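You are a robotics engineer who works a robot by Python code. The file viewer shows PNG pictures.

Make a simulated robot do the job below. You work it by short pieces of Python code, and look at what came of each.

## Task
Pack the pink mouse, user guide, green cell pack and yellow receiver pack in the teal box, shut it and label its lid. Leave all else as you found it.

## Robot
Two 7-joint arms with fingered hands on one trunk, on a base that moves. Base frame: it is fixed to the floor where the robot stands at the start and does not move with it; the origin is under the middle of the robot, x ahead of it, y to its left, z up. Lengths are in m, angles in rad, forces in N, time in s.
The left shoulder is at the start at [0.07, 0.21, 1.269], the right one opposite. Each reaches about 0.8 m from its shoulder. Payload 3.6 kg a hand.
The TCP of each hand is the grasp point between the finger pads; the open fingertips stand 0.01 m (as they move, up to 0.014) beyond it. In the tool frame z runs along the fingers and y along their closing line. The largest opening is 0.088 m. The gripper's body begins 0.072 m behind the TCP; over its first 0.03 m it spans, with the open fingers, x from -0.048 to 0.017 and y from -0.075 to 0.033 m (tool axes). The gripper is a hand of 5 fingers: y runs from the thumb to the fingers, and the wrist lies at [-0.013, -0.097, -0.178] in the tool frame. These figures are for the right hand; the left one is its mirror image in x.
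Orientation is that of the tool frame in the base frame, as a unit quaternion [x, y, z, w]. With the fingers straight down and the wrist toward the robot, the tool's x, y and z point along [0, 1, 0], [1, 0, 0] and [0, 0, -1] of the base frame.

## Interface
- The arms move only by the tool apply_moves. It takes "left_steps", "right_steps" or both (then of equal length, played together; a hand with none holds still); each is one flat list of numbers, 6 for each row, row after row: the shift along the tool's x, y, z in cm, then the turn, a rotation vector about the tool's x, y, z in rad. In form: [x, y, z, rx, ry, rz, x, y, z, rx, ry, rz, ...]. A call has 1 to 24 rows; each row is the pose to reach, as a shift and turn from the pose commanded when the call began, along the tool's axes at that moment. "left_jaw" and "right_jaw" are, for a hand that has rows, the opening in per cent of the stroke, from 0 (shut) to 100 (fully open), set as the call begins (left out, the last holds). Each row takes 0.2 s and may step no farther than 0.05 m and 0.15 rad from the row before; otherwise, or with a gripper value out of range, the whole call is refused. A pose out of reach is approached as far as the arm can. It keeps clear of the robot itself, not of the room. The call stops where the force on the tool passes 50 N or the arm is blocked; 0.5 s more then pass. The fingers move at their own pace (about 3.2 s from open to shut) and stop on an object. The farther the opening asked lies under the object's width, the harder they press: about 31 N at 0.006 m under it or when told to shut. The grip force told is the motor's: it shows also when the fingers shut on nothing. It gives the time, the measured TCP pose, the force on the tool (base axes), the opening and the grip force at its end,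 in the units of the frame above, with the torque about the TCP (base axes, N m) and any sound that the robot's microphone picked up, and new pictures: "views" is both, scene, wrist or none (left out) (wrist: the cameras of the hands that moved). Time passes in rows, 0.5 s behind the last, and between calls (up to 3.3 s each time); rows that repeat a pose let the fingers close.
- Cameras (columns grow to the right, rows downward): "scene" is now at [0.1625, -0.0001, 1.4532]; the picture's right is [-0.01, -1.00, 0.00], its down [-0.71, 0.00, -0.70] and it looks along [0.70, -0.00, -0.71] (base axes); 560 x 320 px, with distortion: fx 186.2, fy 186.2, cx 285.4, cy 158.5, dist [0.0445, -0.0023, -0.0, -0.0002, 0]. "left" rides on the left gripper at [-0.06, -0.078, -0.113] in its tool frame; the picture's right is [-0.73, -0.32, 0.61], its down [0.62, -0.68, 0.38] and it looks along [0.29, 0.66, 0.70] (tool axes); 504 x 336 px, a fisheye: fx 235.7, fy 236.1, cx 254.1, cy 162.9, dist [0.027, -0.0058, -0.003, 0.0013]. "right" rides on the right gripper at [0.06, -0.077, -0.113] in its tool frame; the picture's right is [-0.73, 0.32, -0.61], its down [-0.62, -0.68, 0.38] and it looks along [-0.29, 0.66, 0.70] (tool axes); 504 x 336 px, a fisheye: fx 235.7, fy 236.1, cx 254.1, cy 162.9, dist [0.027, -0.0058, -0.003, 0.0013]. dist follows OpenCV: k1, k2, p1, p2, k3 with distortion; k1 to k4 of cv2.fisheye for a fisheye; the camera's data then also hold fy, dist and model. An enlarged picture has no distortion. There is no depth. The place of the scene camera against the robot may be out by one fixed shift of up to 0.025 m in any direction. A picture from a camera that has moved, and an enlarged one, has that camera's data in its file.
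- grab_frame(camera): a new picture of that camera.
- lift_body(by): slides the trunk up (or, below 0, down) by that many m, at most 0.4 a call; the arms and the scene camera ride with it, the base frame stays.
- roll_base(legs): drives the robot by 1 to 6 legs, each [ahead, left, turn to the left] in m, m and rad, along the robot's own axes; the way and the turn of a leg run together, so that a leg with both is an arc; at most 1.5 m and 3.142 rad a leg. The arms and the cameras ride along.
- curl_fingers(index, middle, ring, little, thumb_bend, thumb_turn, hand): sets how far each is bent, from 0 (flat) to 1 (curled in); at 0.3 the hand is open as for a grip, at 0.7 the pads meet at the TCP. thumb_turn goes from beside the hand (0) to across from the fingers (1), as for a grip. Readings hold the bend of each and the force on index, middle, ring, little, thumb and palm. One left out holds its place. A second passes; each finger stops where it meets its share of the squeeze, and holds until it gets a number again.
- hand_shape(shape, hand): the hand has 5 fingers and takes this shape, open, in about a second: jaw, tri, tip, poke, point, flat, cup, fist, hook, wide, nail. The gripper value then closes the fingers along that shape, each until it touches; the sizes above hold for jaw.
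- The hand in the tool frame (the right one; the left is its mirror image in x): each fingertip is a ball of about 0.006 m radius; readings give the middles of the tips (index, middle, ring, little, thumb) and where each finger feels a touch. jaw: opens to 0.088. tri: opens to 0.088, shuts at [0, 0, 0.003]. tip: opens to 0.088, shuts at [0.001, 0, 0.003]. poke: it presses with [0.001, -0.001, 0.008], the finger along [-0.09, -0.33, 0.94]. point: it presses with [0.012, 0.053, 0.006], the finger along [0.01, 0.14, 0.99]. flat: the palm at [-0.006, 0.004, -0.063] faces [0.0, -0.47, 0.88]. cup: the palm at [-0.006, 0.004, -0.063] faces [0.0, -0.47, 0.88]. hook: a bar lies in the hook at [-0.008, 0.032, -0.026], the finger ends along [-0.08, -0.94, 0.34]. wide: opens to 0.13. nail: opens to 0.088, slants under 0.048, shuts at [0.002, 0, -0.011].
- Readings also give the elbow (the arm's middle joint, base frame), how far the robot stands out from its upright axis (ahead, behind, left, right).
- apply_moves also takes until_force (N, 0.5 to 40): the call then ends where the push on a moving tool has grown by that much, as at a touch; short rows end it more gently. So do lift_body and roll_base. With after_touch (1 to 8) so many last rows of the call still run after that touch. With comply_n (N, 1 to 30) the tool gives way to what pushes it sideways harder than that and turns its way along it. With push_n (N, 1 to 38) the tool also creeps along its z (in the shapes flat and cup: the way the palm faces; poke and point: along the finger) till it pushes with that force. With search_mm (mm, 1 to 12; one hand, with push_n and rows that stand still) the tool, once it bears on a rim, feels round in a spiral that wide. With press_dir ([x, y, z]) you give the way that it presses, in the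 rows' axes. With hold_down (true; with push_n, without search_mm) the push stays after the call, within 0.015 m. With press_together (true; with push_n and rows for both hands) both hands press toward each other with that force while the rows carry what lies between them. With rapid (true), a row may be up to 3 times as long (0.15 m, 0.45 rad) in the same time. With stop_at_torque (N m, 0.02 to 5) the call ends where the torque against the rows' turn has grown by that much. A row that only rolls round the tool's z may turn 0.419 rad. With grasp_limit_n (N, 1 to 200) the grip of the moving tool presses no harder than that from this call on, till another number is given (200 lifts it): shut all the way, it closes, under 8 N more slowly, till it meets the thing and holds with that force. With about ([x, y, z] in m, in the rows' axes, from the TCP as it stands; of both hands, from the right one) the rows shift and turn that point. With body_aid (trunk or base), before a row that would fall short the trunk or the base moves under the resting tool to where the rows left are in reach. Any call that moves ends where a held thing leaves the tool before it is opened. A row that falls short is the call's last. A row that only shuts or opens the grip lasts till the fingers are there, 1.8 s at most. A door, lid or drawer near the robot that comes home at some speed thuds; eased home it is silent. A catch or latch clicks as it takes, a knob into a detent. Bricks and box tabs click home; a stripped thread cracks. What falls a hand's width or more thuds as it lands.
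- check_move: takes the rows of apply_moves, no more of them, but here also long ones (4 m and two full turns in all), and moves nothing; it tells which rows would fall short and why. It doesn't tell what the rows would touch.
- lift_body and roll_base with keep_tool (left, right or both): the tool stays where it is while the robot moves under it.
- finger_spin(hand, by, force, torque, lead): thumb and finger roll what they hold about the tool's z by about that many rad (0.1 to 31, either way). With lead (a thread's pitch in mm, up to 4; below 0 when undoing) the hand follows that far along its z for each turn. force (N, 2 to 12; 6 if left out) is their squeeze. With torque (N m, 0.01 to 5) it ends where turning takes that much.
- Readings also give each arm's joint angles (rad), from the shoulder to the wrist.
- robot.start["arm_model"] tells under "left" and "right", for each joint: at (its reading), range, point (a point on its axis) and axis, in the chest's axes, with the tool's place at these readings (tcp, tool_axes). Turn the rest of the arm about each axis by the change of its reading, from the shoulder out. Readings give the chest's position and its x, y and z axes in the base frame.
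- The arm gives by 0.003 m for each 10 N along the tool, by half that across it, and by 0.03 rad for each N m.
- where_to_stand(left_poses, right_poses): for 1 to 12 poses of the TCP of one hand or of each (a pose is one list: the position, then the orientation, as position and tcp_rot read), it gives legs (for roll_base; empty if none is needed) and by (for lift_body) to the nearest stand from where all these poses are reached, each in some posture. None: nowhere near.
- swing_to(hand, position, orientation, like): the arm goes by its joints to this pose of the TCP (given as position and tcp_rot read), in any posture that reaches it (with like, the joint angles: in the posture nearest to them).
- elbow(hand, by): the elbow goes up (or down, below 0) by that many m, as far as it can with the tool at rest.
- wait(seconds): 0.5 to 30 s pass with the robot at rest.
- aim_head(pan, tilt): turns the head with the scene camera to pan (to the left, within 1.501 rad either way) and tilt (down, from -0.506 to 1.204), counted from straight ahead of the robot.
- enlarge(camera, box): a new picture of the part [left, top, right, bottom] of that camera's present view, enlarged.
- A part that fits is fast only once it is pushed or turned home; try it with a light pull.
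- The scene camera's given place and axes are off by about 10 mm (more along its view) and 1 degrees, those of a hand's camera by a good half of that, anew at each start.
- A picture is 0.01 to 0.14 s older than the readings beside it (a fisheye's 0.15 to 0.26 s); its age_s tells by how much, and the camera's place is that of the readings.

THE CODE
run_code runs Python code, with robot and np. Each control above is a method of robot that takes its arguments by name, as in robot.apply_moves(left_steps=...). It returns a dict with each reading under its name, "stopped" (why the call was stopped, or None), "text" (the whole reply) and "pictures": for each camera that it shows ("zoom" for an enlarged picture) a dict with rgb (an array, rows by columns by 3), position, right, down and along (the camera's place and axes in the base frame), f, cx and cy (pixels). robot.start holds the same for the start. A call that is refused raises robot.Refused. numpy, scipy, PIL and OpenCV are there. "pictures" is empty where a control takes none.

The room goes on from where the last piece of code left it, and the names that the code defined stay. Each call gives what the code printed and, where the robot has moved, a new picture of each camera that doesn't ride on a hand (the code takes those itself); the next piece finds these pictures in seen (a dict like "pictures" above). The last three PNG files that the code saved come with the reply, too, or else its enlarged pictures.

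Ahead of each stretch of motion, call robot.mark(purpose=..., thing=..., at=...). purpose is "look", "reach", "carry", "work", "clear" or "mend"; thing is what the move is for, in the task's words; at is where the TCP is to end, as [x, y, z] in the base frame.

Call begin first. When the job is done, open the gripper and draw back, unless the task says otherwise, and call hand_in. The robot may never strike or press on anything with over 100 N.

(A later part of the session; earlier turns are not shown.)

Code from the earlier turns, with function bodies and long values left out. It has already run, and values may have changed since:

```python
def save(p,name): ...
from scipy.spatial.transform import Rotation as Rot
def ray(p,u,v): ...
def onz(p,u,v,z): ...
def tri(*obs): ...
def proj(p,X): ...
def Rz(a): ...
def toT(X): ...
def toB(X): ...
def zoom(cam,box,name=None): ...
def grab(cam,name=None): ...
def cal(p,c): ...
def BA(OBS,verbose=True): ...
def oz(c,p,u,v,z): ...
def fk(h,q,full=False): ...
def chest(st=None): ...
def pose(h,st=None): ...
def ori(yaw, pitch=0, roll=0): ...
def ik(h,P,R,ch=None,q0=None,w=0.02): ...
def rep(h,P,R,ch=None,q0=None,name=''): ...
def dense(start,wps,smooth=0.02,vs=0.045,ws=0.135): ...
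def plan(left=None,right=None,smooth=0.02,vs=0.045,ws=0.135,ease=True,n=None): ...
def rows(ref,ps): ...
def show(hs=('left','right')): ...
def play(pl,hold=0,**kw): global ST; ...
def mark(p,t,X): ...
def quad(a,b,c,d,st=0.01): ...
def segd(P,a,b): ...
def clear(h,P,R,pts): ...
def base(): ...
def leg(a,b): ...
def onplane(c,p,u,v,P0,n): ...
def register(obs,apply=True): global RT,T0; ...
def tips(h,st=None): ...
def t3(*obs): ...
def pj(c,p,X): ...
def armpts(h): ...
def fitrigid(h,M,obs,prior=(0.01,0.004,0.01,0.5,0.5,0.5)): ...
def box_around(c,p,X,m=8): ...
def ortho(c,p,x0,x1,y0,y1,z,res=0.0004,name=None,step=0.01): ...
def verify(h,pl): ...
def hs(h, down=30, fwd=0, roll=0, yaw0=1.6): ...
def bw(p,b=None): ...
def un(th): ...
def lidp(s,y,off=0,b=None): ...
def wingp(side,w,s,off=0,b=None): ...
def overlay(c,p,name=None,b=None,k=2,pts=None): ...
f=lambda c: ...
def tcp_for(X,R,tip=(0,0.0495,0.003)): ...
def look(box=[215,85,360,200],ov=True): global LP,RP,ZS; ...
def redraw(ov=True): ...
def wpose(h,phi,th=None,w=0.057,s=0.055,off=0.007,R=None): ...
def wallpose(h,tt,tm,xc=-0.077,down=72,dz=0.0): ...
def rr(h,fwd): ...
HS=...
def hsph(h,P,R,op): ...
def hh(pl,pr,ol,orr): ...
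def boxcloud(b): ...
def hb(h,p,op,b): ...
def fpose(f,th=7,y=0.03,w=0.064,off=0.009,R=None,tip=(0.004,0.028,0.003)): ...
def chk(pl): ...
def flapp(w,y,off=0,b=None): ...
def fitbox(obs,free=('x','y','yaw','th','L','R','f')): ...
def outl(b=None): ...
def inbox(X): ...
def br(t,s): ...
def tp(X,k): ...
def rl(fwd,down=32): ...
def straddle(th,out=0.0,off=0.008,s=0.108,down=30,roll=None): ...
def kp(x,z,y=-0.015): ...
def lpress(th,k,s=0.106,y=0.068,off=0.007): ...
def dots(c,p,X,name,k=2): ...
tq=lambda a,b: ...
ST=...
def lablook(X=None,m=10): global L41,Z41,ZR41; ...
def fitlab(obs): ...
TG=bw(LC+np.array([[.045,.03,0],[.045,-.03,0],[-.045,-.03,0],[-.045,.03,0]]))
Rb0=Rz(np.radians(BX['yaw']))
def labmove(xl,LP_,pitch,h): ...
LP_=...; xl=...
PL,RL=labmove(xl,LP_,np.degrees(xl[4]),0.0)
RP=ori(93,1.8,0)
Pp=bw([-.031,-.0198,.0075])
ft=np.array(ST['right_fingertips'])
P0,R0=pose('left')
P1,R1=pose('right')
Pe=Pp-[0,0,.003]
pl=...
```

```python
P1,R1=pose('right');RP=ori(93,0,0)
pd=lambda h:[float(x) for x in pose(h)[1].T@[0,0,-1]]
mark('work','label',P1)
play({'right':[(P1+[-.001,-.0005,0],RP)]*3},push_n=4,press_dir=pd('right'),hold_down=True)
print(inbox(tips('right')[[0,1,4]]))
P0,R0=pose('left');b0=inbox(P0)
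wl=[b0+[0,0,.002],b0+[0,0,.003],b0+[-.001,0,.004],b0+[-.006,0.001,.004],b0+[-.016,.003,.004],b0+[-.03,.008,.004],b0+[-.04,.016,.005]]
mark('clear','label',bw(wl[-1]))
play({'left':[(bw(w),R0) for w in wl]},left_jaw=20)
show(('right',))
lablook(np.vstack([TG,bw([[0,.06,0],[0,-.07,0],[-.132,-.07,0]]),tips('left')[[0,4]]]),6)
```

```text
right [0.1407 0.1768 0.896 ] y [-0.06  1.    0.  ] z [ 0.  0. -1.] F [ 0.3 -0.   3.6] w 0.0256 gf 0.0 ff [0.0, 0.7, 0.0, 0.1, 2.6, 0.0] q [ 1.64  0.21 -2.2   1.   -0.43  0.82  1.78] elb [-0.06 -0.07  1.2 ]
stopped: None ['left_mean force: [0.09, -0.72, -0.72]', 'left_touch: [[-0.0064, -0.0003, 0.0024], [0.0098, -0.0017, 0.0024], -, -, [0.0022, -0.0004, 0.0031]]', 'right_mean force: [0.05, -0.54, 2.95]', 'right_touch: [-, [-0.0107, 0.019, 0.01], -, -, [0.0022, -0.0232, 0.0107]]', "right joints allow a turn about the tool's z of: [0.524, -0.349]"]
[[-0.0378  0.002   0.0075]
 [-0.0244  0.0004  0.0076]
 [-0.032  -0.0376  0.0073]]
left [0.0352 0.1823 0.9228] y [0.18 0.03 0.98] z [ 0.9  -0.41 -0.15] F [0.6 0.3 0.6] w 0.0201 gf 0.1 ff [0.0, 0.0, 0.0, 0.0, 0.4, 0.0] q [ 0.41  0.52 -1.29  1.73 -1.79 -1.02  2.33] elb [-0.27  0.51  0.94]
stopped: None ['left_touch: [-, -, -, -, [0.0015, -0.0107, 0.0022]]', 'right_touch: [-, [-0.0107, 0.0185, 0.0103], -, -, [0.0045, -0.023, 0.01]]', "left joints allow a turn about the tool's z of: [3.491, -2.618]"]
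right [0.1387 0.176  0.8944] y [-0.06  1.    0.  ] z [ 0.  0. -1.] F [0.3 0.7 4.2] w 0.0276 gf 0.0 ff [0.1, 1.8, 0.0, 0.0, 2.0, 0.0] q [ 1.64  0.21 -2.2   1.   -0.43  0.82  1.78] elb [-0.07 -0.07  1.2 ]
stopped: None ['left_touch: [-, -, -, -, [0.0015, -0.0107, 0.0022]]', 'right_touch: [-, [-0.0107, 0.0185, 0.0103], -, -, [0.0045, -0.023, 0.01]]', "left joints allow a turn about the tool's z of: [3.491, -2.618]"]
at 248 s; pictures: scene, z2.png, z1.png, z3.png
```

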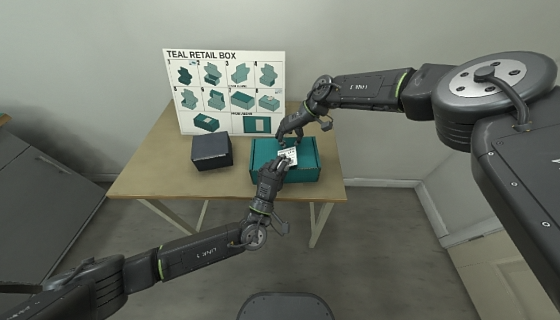

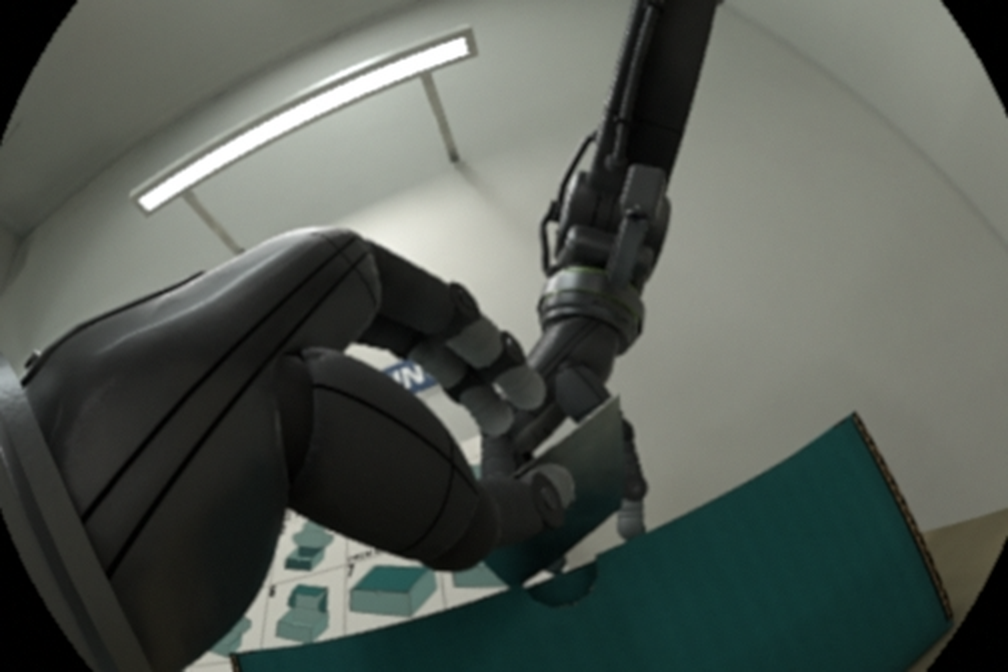

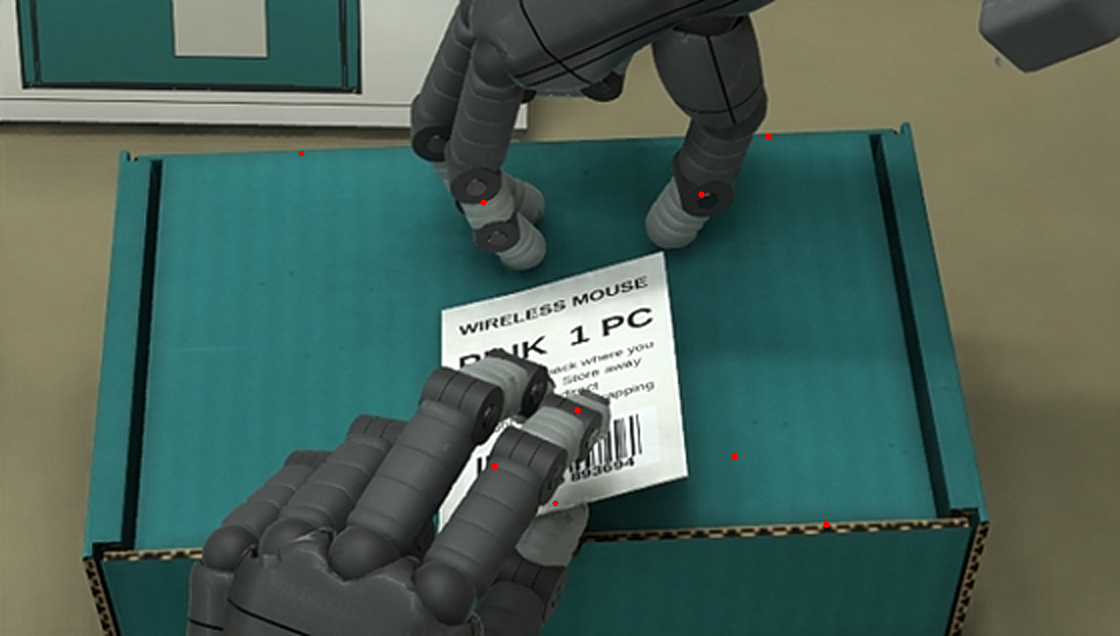

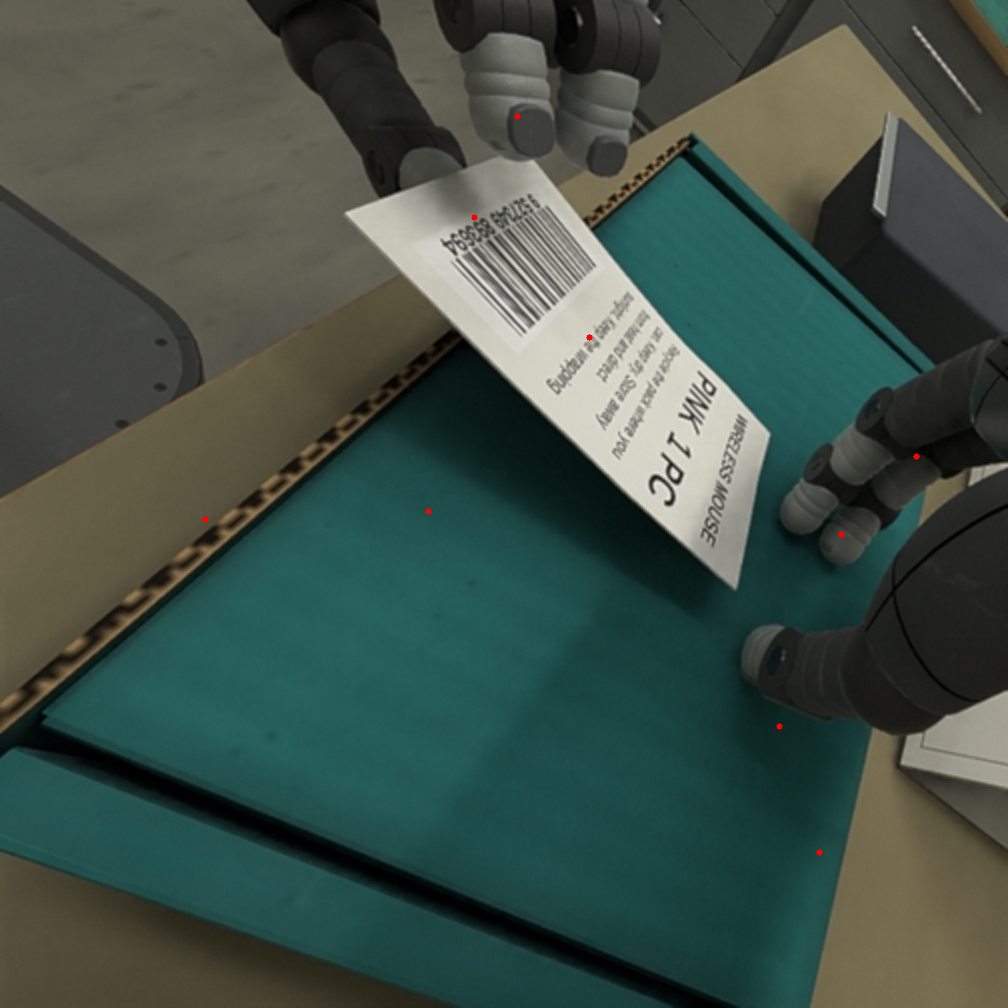

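```python
xl,LP_=fitlab([(0,'s',Z41,442,310),(1,'s',Z41,663,252),(2,'s',Z41,688,476),(2,'r',ZR41,345,213),(0,'r',ZR41,771,435),(1,'r',ZR41,737,589),(2,'l',L41,619,397),(1,'l',L41,618,510),(0,'l',L41,512,590)])
print(inbox(tips('left')[[0,1,4]]),inbox(pose('left')[0]))
print(ST['text'])
zoom('left',[230,185,340,305],'z1.png')
Rr=grab('right');zoom('right',box_around('r',Rr,tips('left')[[0,1,4]],25),'z2.png')
print(robot.start['text'][:1500])
```

```text
[-0.0993 -0.0058  0.017 ] [ -1.5449  13.4478 -16.7424] [ 0.9 -0.6  0.2 -0.5 -0.4 -0.2  0.3  2.3 -4.5 -1.  -5.9 -3.2 -1.7 -0.8 -0.3 -1.6 -0.2 -1.7]
[[-0.0568  0.0218 -0.0018]
 [-0.0543 -0.0357  0.015 ]
 [-0.1418 -0.0334  0.0359]
 [-0.1443  0.0242  0.0191]]
[[-0.1345 -0.0086  0.0524]
 [-0.127   0.0033  0.05  ]
 [-0.1378 -0.0035  0.0213]] [-0.1365 -0.0016  0.0373]
time: 247.5
left_position: [0.6362, 0.2929, 0.9228]
left_tcp_rot: [0.757, 0.044, -0.027, 0.651]
left_contact_force: [0.5, -0.4, 0.6]
left_ft_torque: [-0.03, 0.01, 0.0]
left_grip_width: 0.0201
left_gripper_force: 0.1
left_shape: tri
left_bend: [0.62, 0.62, 0.95, 0.96, 0.59, 1.0]
left_finger forces: [0.0, 0.0, 0.0, 0.0, 0.4, 0.0]
left_fingertips: [[-0.0065, 0.0151, 0.0029], [0.0077, 0.0142, 0.0037], [0.0205, -0.0057, -0.0466], [0.031, -0.0075, -0.0529], [-0.0007, -0.016, 0.0022]]
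left_touch: [-, -, -, -, [0.0015, -0.0107, 0.0022]]
left_joint angles: [0.408, 0.525, -1.293, 1.728, -1.792, -1.025, 2.327]
left_elbow: [0.801, 0.7078, 0.9397]
right_position: [0.6755, 0.1969, 0.8944]
right_tcp_rot: [0.506, 0.862, 0.0, 0.0]
right_contact_force: [0.8, 0.0, 4.2]
right_still pressing with: 4
right_ft_torque: [-0.02, -0.04, -0.02]
right_grip_width: 0.0276
right_gripper_force: 0.0
right_shape: tri
right_bend: [0.58, 0.58, 0.95, 0.96, 0.57, 1.0]
right_finger forces: [0.1, 1.8, 0.0, 0.0, 2.0, 0.0]
right_fingertips: [[0.0072, 0.019, 0.0029], [-0.0068, 0.0185, 0.0029], [-0.0215, -0.0058, -0.0458], [-0.0294, -0.0067, -0.0515], [0.0001, -0.02, 0.0023]]
right_touch: [-, [-0.0107, 0.0185, 0.0103], -, -, [0.0045, -0.023, 0.01]]
right_joint angles: [1.639, 0.208, -2.201, 1.005, -0.428, 0.817, 1.784]
right_elbow: [0.363, 0.2724, 1.1967]
left joints allow a turn about the tool's z of: [3.491, -2.618]
trunk travel left (down, up): [-0.727, 0.213]
robot x, y, heading: [0.4122, 0.7203, -1.09]
stands out: [0.651, 0.267, 0.41, 0.329]
chest position: [0.414, 0.7176, 1.191]
chest axes: [[0.4613, -0.8872, -0.0024], [0.8872, 0.4613, -0.0004], [0.0014, -0.002, 1.0]]
head pan, tilt: [0.0, 0.899]
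time: 0.0
left_position: [0.4518, 0.1894, 1.0188]
left_tcp_rot: [0.707, 0.708, 0.0, -0.001]
left_contact_force: [0.4, -0.8, 0.0]
left_ft_torque: [0.01, -0.01, 0.01]
left_grip_width: 0.0876
left_gripper_force: 0.1
left_shape: jaw
left_bend: [0.3, 0.3, 0.3, 0.3, 0.3, 0.97]
left_finger forces: [0.0, 0.1, 0.0, 0.0, 0.1, 0.0]
left_fingertips: [[-0.0055, 0.0486, 0.0018], [0.0088, 0.0504, 0.003], [0.0223, 0.0502, 0.0001], [0.0363, 0.0479, -0.0161], [0.0003, -0.0502, 0.0006]]
left_joint angles: [1.218, 1.079, -1.456, 2.327, 0.693, -1.351, 1.321]
left_elbow: [0.2294, 0.4651, 1.2162]
right_position: [0.4457, -0.1604, 0.8961]
right_tcp_rot: [0.707, 0.707, -0.001, -0.001]
right_contact_force: [-0.3, -1.1, -0.3]
right_ft_torque: [0.02, -0.02, -0.01]
right_grip_width: 0.0878
right_gripper_force: 0.0
right_shape: jaw
right_bend: [0.3, 0.3, 0.3, 0.3, 0.3, 0.97]
right_finger forces: [0.0, 0.1, 0.0, 0.1, 0.1, 0.0]
right_fingertips: [[0.0054, 0.0485, 0.0019], [-0.0096, 0.0505, 0.0028], [-0.023, 0.0501, 0.0002], [-0.0366, 0.0485, -0.0161], [0.0002, -0.05, 0.0004]]
right_joint angles: [0.248, 0.682, -0.712, 2.136, 0.19, -1.384, 0.892]
right_elbow: [0.1515, -0.3906, 1.034]
trunk travel left (down, up): [-0.804, 0.136]
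robot x, y, heading: [-0.0009, -0.0001, -0.001]
stands out: [0.515, 0.267, 0.531, 0.464]
chest position: [0.0035, 0.0007, 1.2683]
chest axes: [[1.0, 0.0, -0.0021], [0.0, 1.0, -0.0003], [0.0021, 0.0003, 1.0]]
head pan, tilt: [-0.005, 0.789]
at 248 s; pictures: z1.png, z2.png
```

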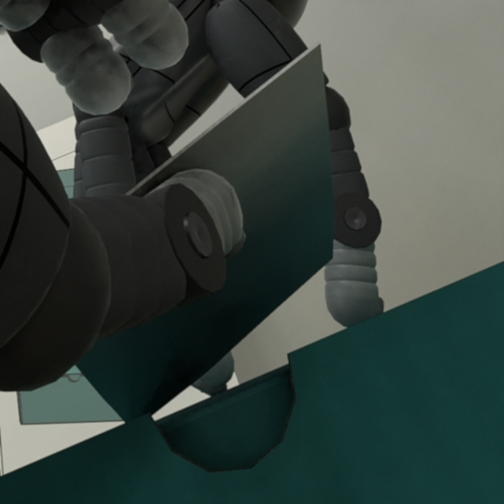

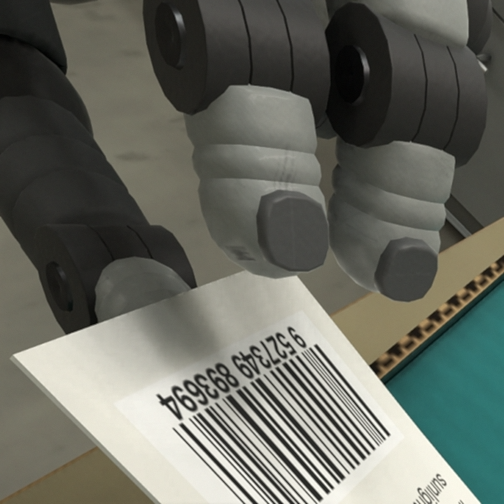

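```python
P0,R0=pose('left');b0=inbox(P0)
mark('mend','label',bw(b0+[0,0,.002]))
play({'left':[(bw(b0+[0,0,.0005*k]),R0) for k in range(1,5)]},left_jaw=0,grasp_limit_n=5)
print(inbox(tips('left')[[0,1,4]]),inbox(pose('left')[0]))
lablook(np.vstack([TG,bw([[0,.06,0],[0,-.07,0],[-.132,-.07,0]]),tips('left')[[0,4]]]),6)
```

```text
left [0.0376 0.1825 0.9267] y [0.18 0.03 0.98] z [ 0.9  -0.42 -0.15] F [ 0.8 -0.2  0.3] w 0.0 gf 4.9 ff [2.4, 3.1, 0.1, 0.0, 4.6, 0.1] q [ 0.41  0.53 -1.29  1.74 -1.79 -1.02  2.32] elb [-0.27  0.51  0.94]
stopped: None ['left_touch: [[-0.0086, 0.0002, 0.0028], [0.0067, -0.0019, 0.0032], -, -, [-0.0003, -0.0017, 0.0031]]', 'right_touch: [-, [-0.0113, 0.0181, 0.0106], -, -, -]', "left joints allow a turn about the tool's z of: [3.491, -2.618]"]
[[-0.1341 -0.0106  0.0453]
 [-0.1266  0.0026  0.0427]
 [-0.1324 -0.0029  0.035 ]] [-0.1341 -0.0017  0.0412]
at 250 s; pictures: scene, z2.png, z1.png, z3.png
```

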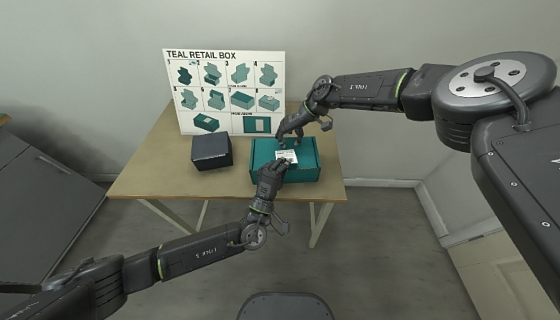

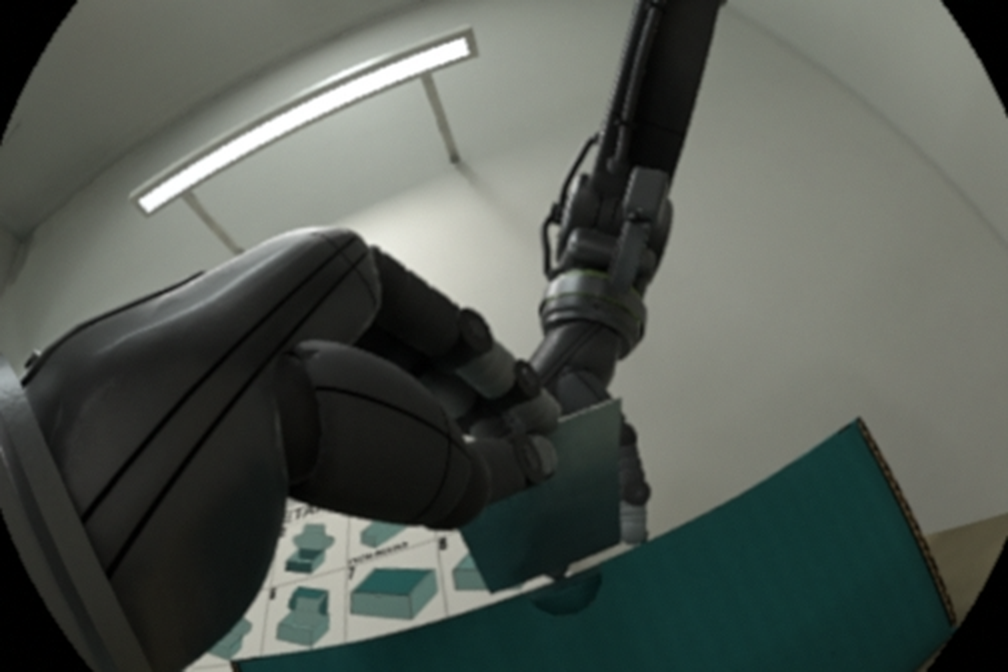

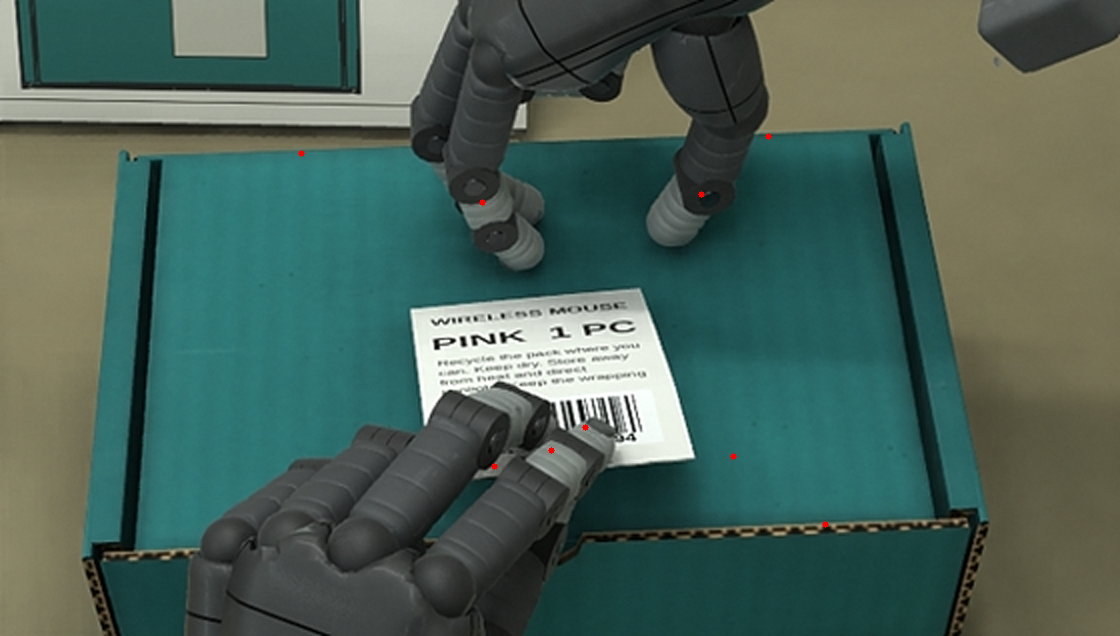

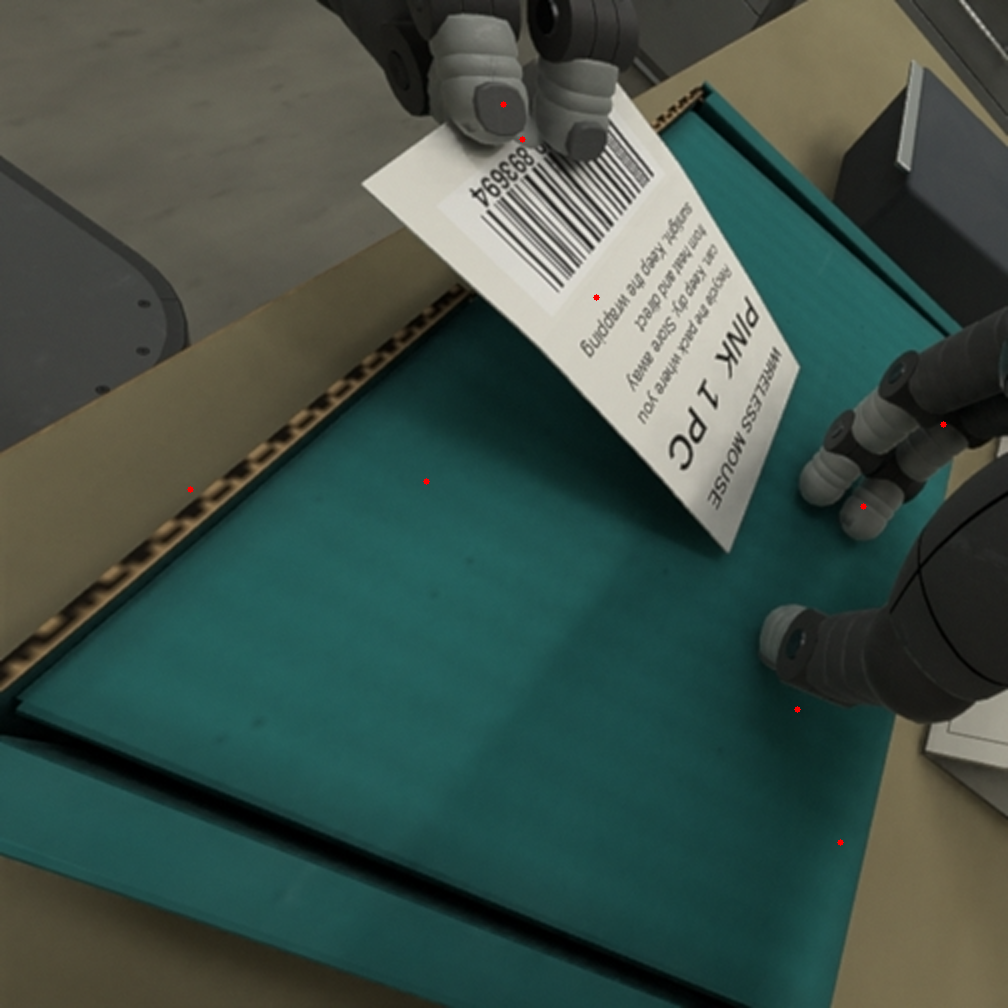

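```python
show(('right',))
xl,LP_=fitlab([(0,'s',Z41,411,308),(1,'s',Z41,639,288),(2,'s',Z41,694,458),(2,'r',ZR41,362,182),(0,'r',ZR41,801,367),(1,'r',ZR41,729,552),(2,'l',L41,621,398),(1,'l',L41,620,543),(0,'l',L41,491,593)])
PL,RL=labmove(xl,LP_,np.degrees(xl[4]),0.0);print(inbox(PL),np.degrees(Rot.from_matrix(RL@pose('left')[1].T).as_rotvec()))
print(HS)
def rolled(dp,b):
    return bw(b),Rb0@Rot.from_euler('y',np.radians(dp)).as_matrix()@Rb0.T@RL
for dp,b in ((0,[-.095,-.018,.0325]),(10,[-.097,-.018,.024]),(15,[-.098,-.018,.02]),(20,[-.099,-.018,.017])):
    P,R=rolled(dp,b);a,ra=hsph('left',P,R,0);A=inbox(a);print(dp,[(round(x[0],3),round(x[2]-r,3)) for x,r in zip(A,ra) if x[2]-r<.02],'cam',inbox(P+R@[-.06,-.078,-.113]))
    for xx in (-.035,-.05,-.06):print('   ',xx,hh((P,R),(bw([xx,-.0198,.01]),RP),.0,.027),hh((P,R),(bw([xx,-.0198,.01]),RP),.012,.027))
    chk(plan(left=[(PL,RL),(P,R)]))
print(ST['chest axes'],ST['chest position'])
```

```text
right [0.1389 0.1762 0.8941] y [-0.06  1.    0.  ] z [ 0.  0. -1.] F [0.  0.8 3.1] w 0.0286 gf 0.1 ff [0.0, 3.6, 0.0, 0.0, 0.0, 0.0] q [ 1.64  0.21 -2.2   1.   -0.43  0.82  1.78] elb [-0.07 -0.07  1.2 ]
stopped: None ['left_touch: [[-0.0086, 0.0002, 0.0028], [0.0067, -0.0019, 0.0032], -, -, [-0.0003, -0.0017, 0.0031]]', 'right_touch: [-, [-0.0113, 0.0181, 0.0106], -, -, -]', "left joints allow a turn about the tool's z of: [3.491, -2.618]"]
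[-0.0984 -0.0021  0.02  ] [ 3.3461 23.1504 -0.2974] [-0.  -0.8 -0.3 -0.8 -1.6 -0.5 -0.4  1.4 -4.5  0.4 -5.1 -2.5 -1.1 -1.3 -0.2 -2.1  0.3 -2.4]
[[-0.0589  0.0303  0.0021]
 [-0.0553 -0.0296  0.0024]
 [-0.1379 -0.0345  0.0378]
 [-0.1415  0.0254  0.0375]]
[-0.096  -0.0173  0.0369] [ 0.2711  0.0357 -3.463 ]
[((0, 0.045, -0.028), 0.009), ((-0.015, 0.02, -0.065), 0.022), ((-0.035, 0.015, -0.045), 0.015), ((0, -0.045, -0.035), 0.011), ((-0.005, -0.04, -0.075), 0.02), ((-0.013, -0.025, -0.1), 0.035), ((-0.013, -0.06, -0.135), 0.042), ((-0.013, -0.097, -0.178), 0.045), ((0.06, -0.082, -0.12), 0.022)]
0 [(np.float64(-0.132), np.float64(-0.017)), (np.float64(-0.161), np.float64(-0.016)), (np.float64(-0.174), np.float64(-0.013)), (np.float64(-0.209), np.float64(-0.049)), (np.float64(-0.251), np.float64(-0.082)), (np.float64(-0.241), np.float64(-0.046)), (np.float64(-0.094), np.float64(0.019))] cam [-0.2342 -0.0046 -0.0213]
    -0.035 (0.043, (np.int64(10), np.int64(9))) (0.045, (np.int64(11), np.int64(9)))
    -0.05 (0.032, (np.int64(10), np.int64(9))) (0.031, (np.int64(11), np.int64(9)))
    -0.06 (0.025, (np.int64(11), np.int64(9))) (0.023, (np.int64(11), np.int64(9)))
['every row is in reach']
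10 [(np.float64(-0.14), np.float64(-0.019)), (np.float64(-0.167), np.float64(-0.012)), (np.float64(-0.177), np.float64(-0.008)), (np.float64(-0.216), np.float64(-0.037)), (np.float64(-0.262), np.float64(-0.062)), (np.float64(-0.25), np.float64(-0.028)), (np.float64(-0.097), np.float64(0.01))] cam [-0.2434 -0.0046 -0.0048]
    -0.035 (0.04, (np.int64(10), np.int64(9))) (0.041, (np.int64(10), np.int64(9)))
    -0.05 (0.027, (np.int64(10), np.int64(9))) (0.029, (np.int64(10), np.int64(9)))
    -0.06 (0.02, (np.int64(10), np.int64(9))) (0.022, (np.int64(10), np.int64(9)))
['every row is in reach']
15 [(np.float64(-0.144), np.float64(-0.019)), (np.float64(-0.169), np.float64(-0.01)), (np.float64(-0.177), np.float64(-0.005)), (np.float64(-0.218), np.float64(-0.031)), (np.float64(-0.266), np.float64(-0.052)), (np.float64(-0.253), np.float64(-0.019)), (np.float64(-0.097), np.float64(0.019)), (np.float64(-0.09), np.float64(0.016)), (np.float64(-0.098), np.float64(0.007))] cam [-0.2464 -0.0046  0.0041]
    -0.035 (0.039, (np.int64(10), np.int64(9))) (0.039, (np.int64(10), np.int64(9)))
    -0.05 (0.026, (np.int64(10), np.int64(9))) (0.026, (np.int64(10), np.int64(9)))
    -0.06 (0.018, (np.int64(10), np.int64(9))) (0.019, (np.int64(10), np.int64(9)))
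['every row is in reach']
20 [(np.float64(-0.147), np.float64(-0.018)), (np.float64(-0.17), np.float64(-0.007)), (np.float64(-0.177), np.float64(-0.001)), (np.float64(-0.22), np.float64(-0.023)), (np.float64(-0.269), np.float64(-0.04)), (np.float64(-0.255), np.float64(-0.008)), (np.float64(-0.097), np.float64(0.016)), (np.float64(-0.09), np.float64(0.012)), (np.float64(-0.1), np.float64(0.004))] cam [-0.2482 -0.0046  0.0141]
    -0.035 (0.039, (np.int64(10), np.int64(9))) (0.037, (np.int64(10), np.int64(9)))
    -0.05 (0.025, (np.int64(10), np.int64(9))) (0.024, (np.int64(10), np.int64(9)))
    -0.06 (0.017, (np.int64(10), np.int64(9))) (0.017, (np.int64(10), np.int64(9)))
['every row is in reach']
[[0.4612, -0.8873, -0.0025], [0.8873, 0.4612, -0.0003], [0.0015, -0.0021, 1.0]] [0.4141, 0.7174, 1.1909]
at 250 s; pictures: scene
```

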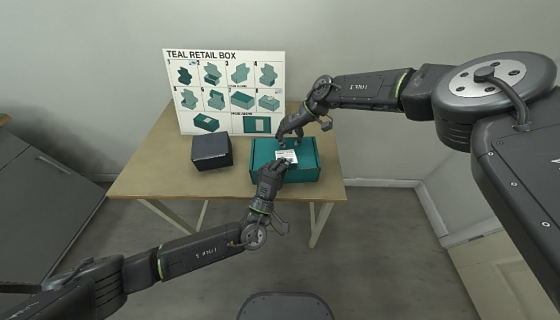

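```python
P0,R0=pose('left');P1,R1=pose('right')
from scipy.spatial.transform import Slerp
sl=Slerp([0,1],Rot.from_matrix([R0,RL]))
PLc=bw(inbox(PL)+[-.001,0,0])
fs=(.1,.35,.65,.9,1,1);zs=(0,0.0005,0.001,0.0015,0.001,-.001)
pl={'left':[(P0+(PLc-P0)*f+[0,0,z],sl(f).as_matrix()) for f,z in zip(fs,zs)],'right':[(bw([-.034,-.0208,z]),RP) for z in (.015,.022,.025,.025,.025,.025)]}
mark('mend','label',PLc)
play(pl)
print(inbox(pose('left')[0]),inbox(tips('right')[[0,1,4]]))
lablook(np.vstack([TG,bw([[0,.06,0],[0,-.07,0],[-.132,-.07,0]]),tips('left')[[0,4]]]),6)
```

```text
left [0.0769 0.171  0.92  ] y [0.18 0.01 0.98] z [ 0.87 -0.47 -0.15] F [-0.  -0.1 -0.3] w 0.0 gf 5.4 ff [2.4, 3.0, 0.0, 0.0, 4.6, 0.0] q [ 0.51  0.48 -1.3   1.59 -1.81 -0.96  2.46] elb [-0.24  0.5   0.95]
right [0.1408 0.1731 0.9091] y [-0.05  1.   -0.01] z [-0.   -0.01 -1.  ] F [ 0.2 -1.1 -0.3] w 0.0285 gf 0.0 ff [0.0, 0.1, 0.0, 0.0, 0.0, 0.0] q [ 1.66  0.24 -2.15  1.04 -0.5   0.83  1.85] elb [-0.06 -0.08  1.2 ]
stopped: None ['left_touch: [[-0.0078, 0.0003, 0.0021], [0.0064, -0.0018, 0.0029], -, -, [-0.001, -0.0016, 0.0038]]', "left joints allow a turn about the tool's z of: [4.189, -2.618]", "right joints allow a turn about the tool's z of: [0.698, -0.524]"]
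[-0.0961 -0.0172  0.0345] [[-0.0386 -0.0022  0.0206]
 [-0.0236 -0.0017  0.0203]
 [-0.0335 -0.0415  0.0214]]
at 251 s; pictures: scene, z2.png, z1.png, z3.png
```

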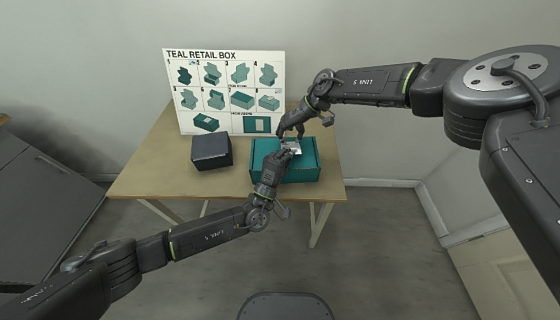

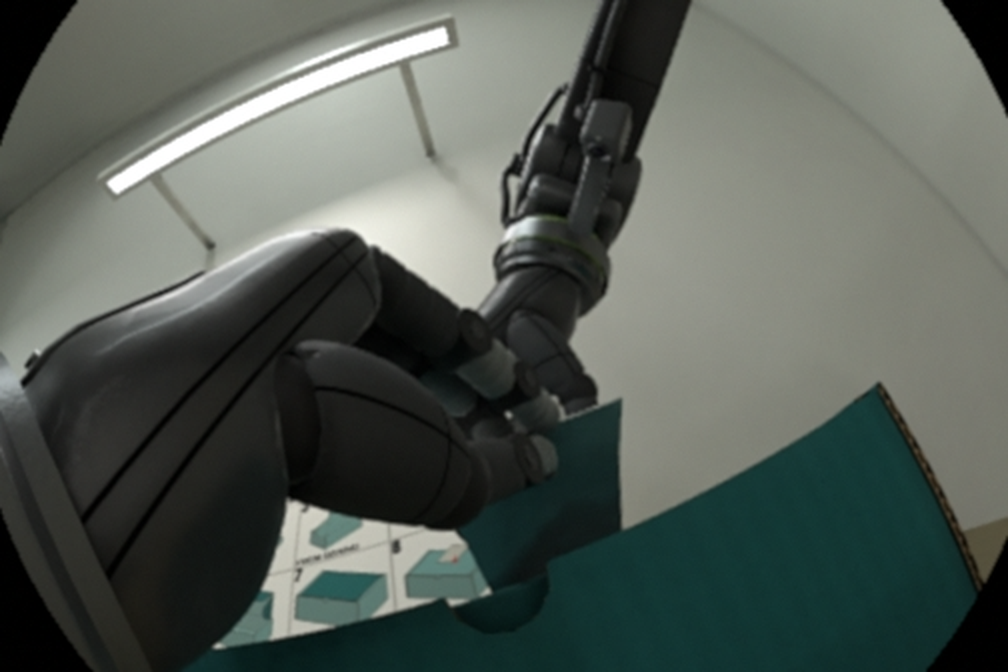

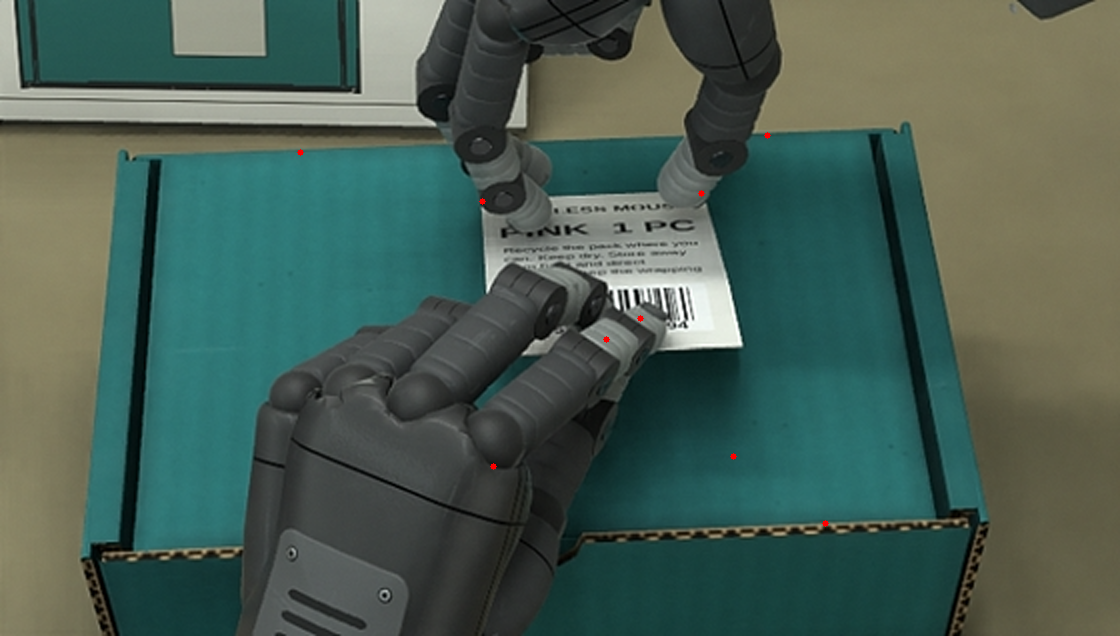

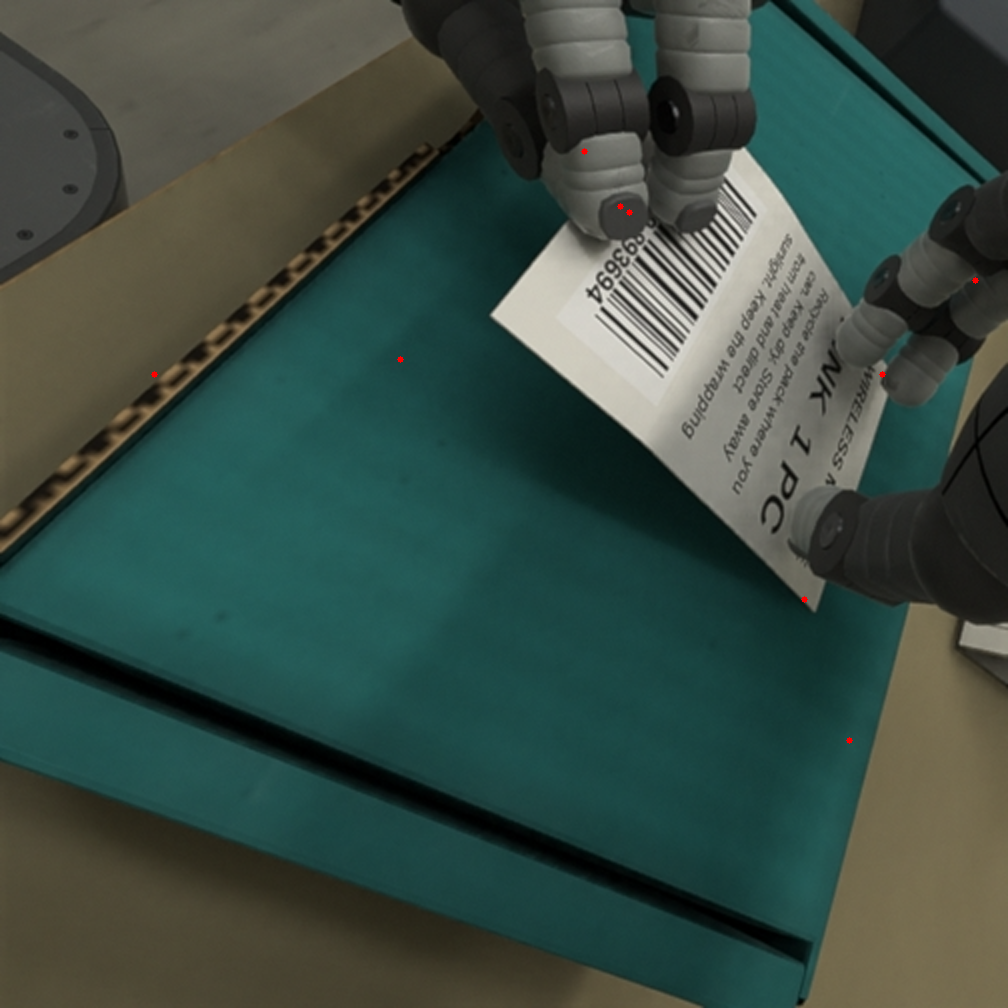

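```python
P0,R0=pose('left');P1,R1=pose('right');b0=inbox(P0);RL=R0
be=np.array([-.0992,-.0170,.0195]);RP=ori(93,.8,0)
fs=(.12,.35,.6,.85,1,1)
pl={'left':[rolled(20*f,b0+(be-b0)*f) for f in fs],'right':[(bw([-.036,-.0203,z]),RP) for z in (.0225,.020,.017,.0145,.0125,.011)]}
mark('work','label',bw([-.036,-.0203,.009]))
play(pl)
print(inbox(pose('left')[0]),inbox(tips('right')[[0,1,4]]))
lablook(np.vstack([TG,bw([[0,.06,0],[0,-.07,0],[-.132,-.07,0]]),tips('left')[[0,4]]]),6)
```

```text
left [0.0724 0.1698 0.9055] y [0.5  0.05 0.86] z [ 0.77 -0.48 -0.42] F [1.2 0.3 0.1] w 0.0 gf 4.5 ff [2.5, 3.0, 0.1, 0.0, 4.8, 0.0] q [ 0.43  0.51 -1.19  1.79 -1.34 -0.76  2.17] elb [-0.26  0.51  0.94]
right [0.1351 0.1757 0.8955] y [-0.05  1.    0.01] z [-0.    0.01 -1.  ] F [ 0.2 -0.1 -0.1] w 0.0285 gf 0.1 ff [0.0, 0.0, 0.0, 0.0, 0.0, 0.1] q [ 1.63  0.24 -2.14  1.05 -0.5   0.81  1.83] elb [-0.06 -0.08  1.19]
stopped: None ['left_touch: [[-0.0073, -0.0012, 0.0021], [0.0072, -0.002, 0.004], -, -, [0.0001, -0.0015, 0.0034]]', "left joints allow a turn about the tool's z of: [4.712, -1.745]", "right joints allow a turn about the tool's z of: [0.698, -0.524]"]
[-0.1007 -0.0179  0.02  ] [[-0.044   0.001   0.0074]
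 [-0.0289  0.0015  0.007 ]
 [-0.0388 -0.0383  0.0075]]
at 253 s; pictures: scene, z2.png, z1.png, z3.png
```

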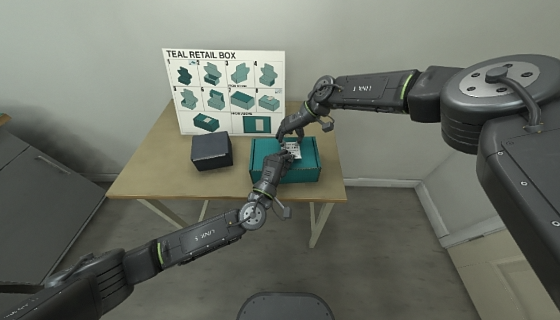

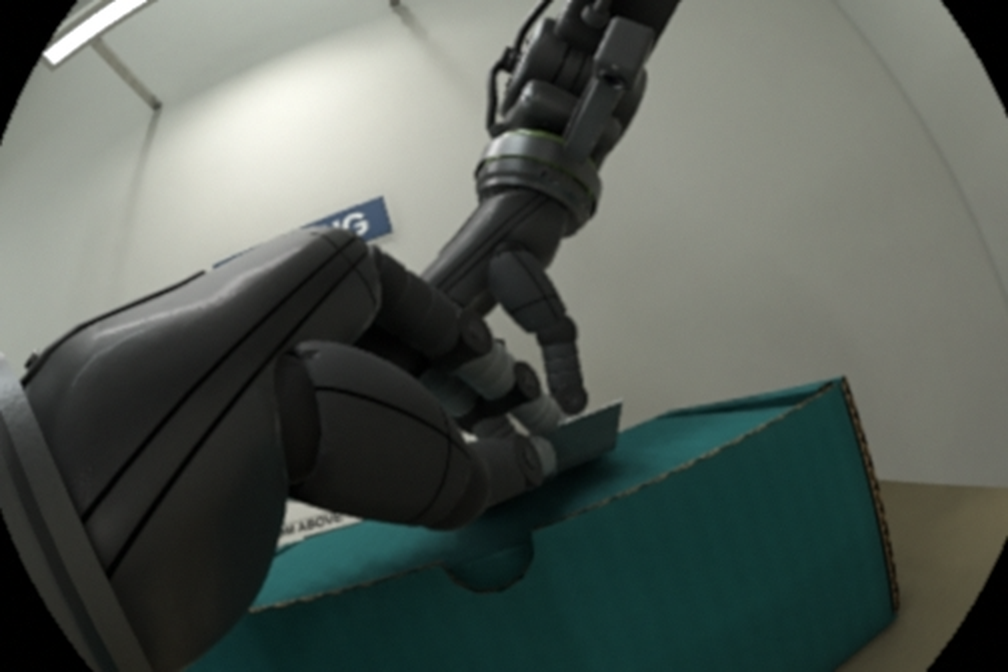

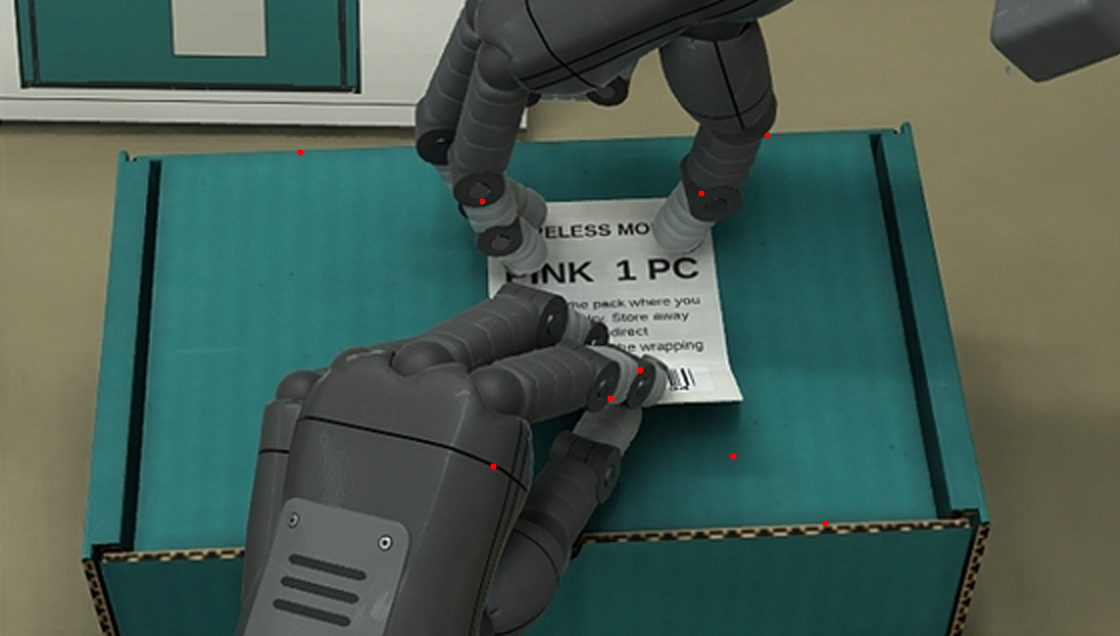

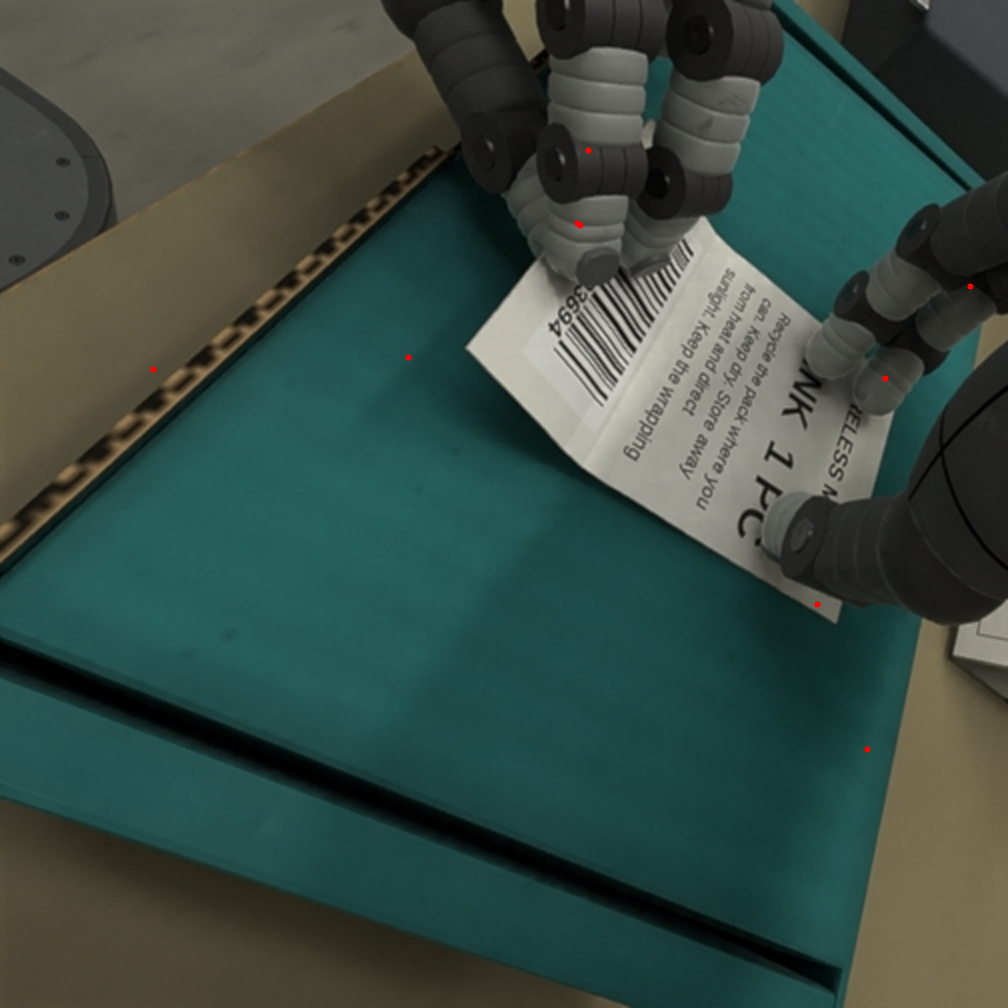

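```python
P1,R1=pose('right')
play({'right':[(P1,R1)]*5},push_n=8,press_dir=pd('right'),hold_down=True)
show(('left',))
print(inbox(pose('left')[0]),inbox(tips('right')[[0,1,4]]))
lablook(np.vstack([TG,bw([[0,.06,0],[0,-.07,0],[-.132,-.07,0]]),tips('left')[[0,4]]]),6)
```

```text
right [0.1375 0.173  0.8945] y [-0.05  1.    0.02] z [-0.    0.02 -1.  ] F [ 0.2 -0.4  8.2] w 0.0265 gf 0.1 ff [2.9, 1.8, 0.1, 0.1, 3.8, 0.0] q [ 1.62  0.24 -2.14  1.03 -0.5   0.81  1.82] elb [-0.07 -0.08  1.19]
stopped: None ['left_mean force: [-0.27, -0.41, -0.06]', 'left_touch: [[-0.0078, -0.0009, 0.0037], [0.0076, -0.0013, 0.004], -, -, [0.0001, -0.0022, 0.0037]]', 'right_mean force: [-0.44, 0.29, 5.47]', 'right_touch: [[0.0037, 0.0212, 0.0101], [-0.0113, 0.0164, 0.0085], -, -, [0.0023, -0.0208, 0.0089]]', "right joints allow a turn about the tool's z of: [0.698, -0.524]"]
left [0.0728 0.1701 0.9059] y [0.5  0.05 0.86] z [ 0.77 -0.47 -0.42] F [ 0.1 -1.6 -1. ] w 0.0 gf 5.2 ff [2.3, 3.1, 0.0, 0.0, 5.0, 0.1] q [ 0.44  0.51 -1.19  1.78 -1.34 -0.76  2.17] elb [-0.26  0.51  0.94]
stopped: None ['left_mean force: [-0.27, -0.41, -0.06]', 'left_touch: [[-0.0078, -0.0009, 0.0037], [0.0076, -0.0013, 0.004], -, -, [0.0001, -0.0022, 0.0037]]', 'right_mean force: [-0.44, 0.29, 5.47]', 'right_touch: [[0.0037, 0.0212, 0.0101], [-0.0113, 0.0164, 0.0085], -, -, [0.0023, -0.0208, 0.0089]]', "right joints allow a turn about the tool's z of: [0.698, -0.524]"]
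[-0.1003 -0.0176  0.0204] [[-0.0412 -0.0009  0.006 ]
 [-0.0277 -0.0035  0.007 ]
 [-0.0363 -0.0389  0.0067]]
at 254 s; pictures: scene, z2.png, z1.png, z3.png
```

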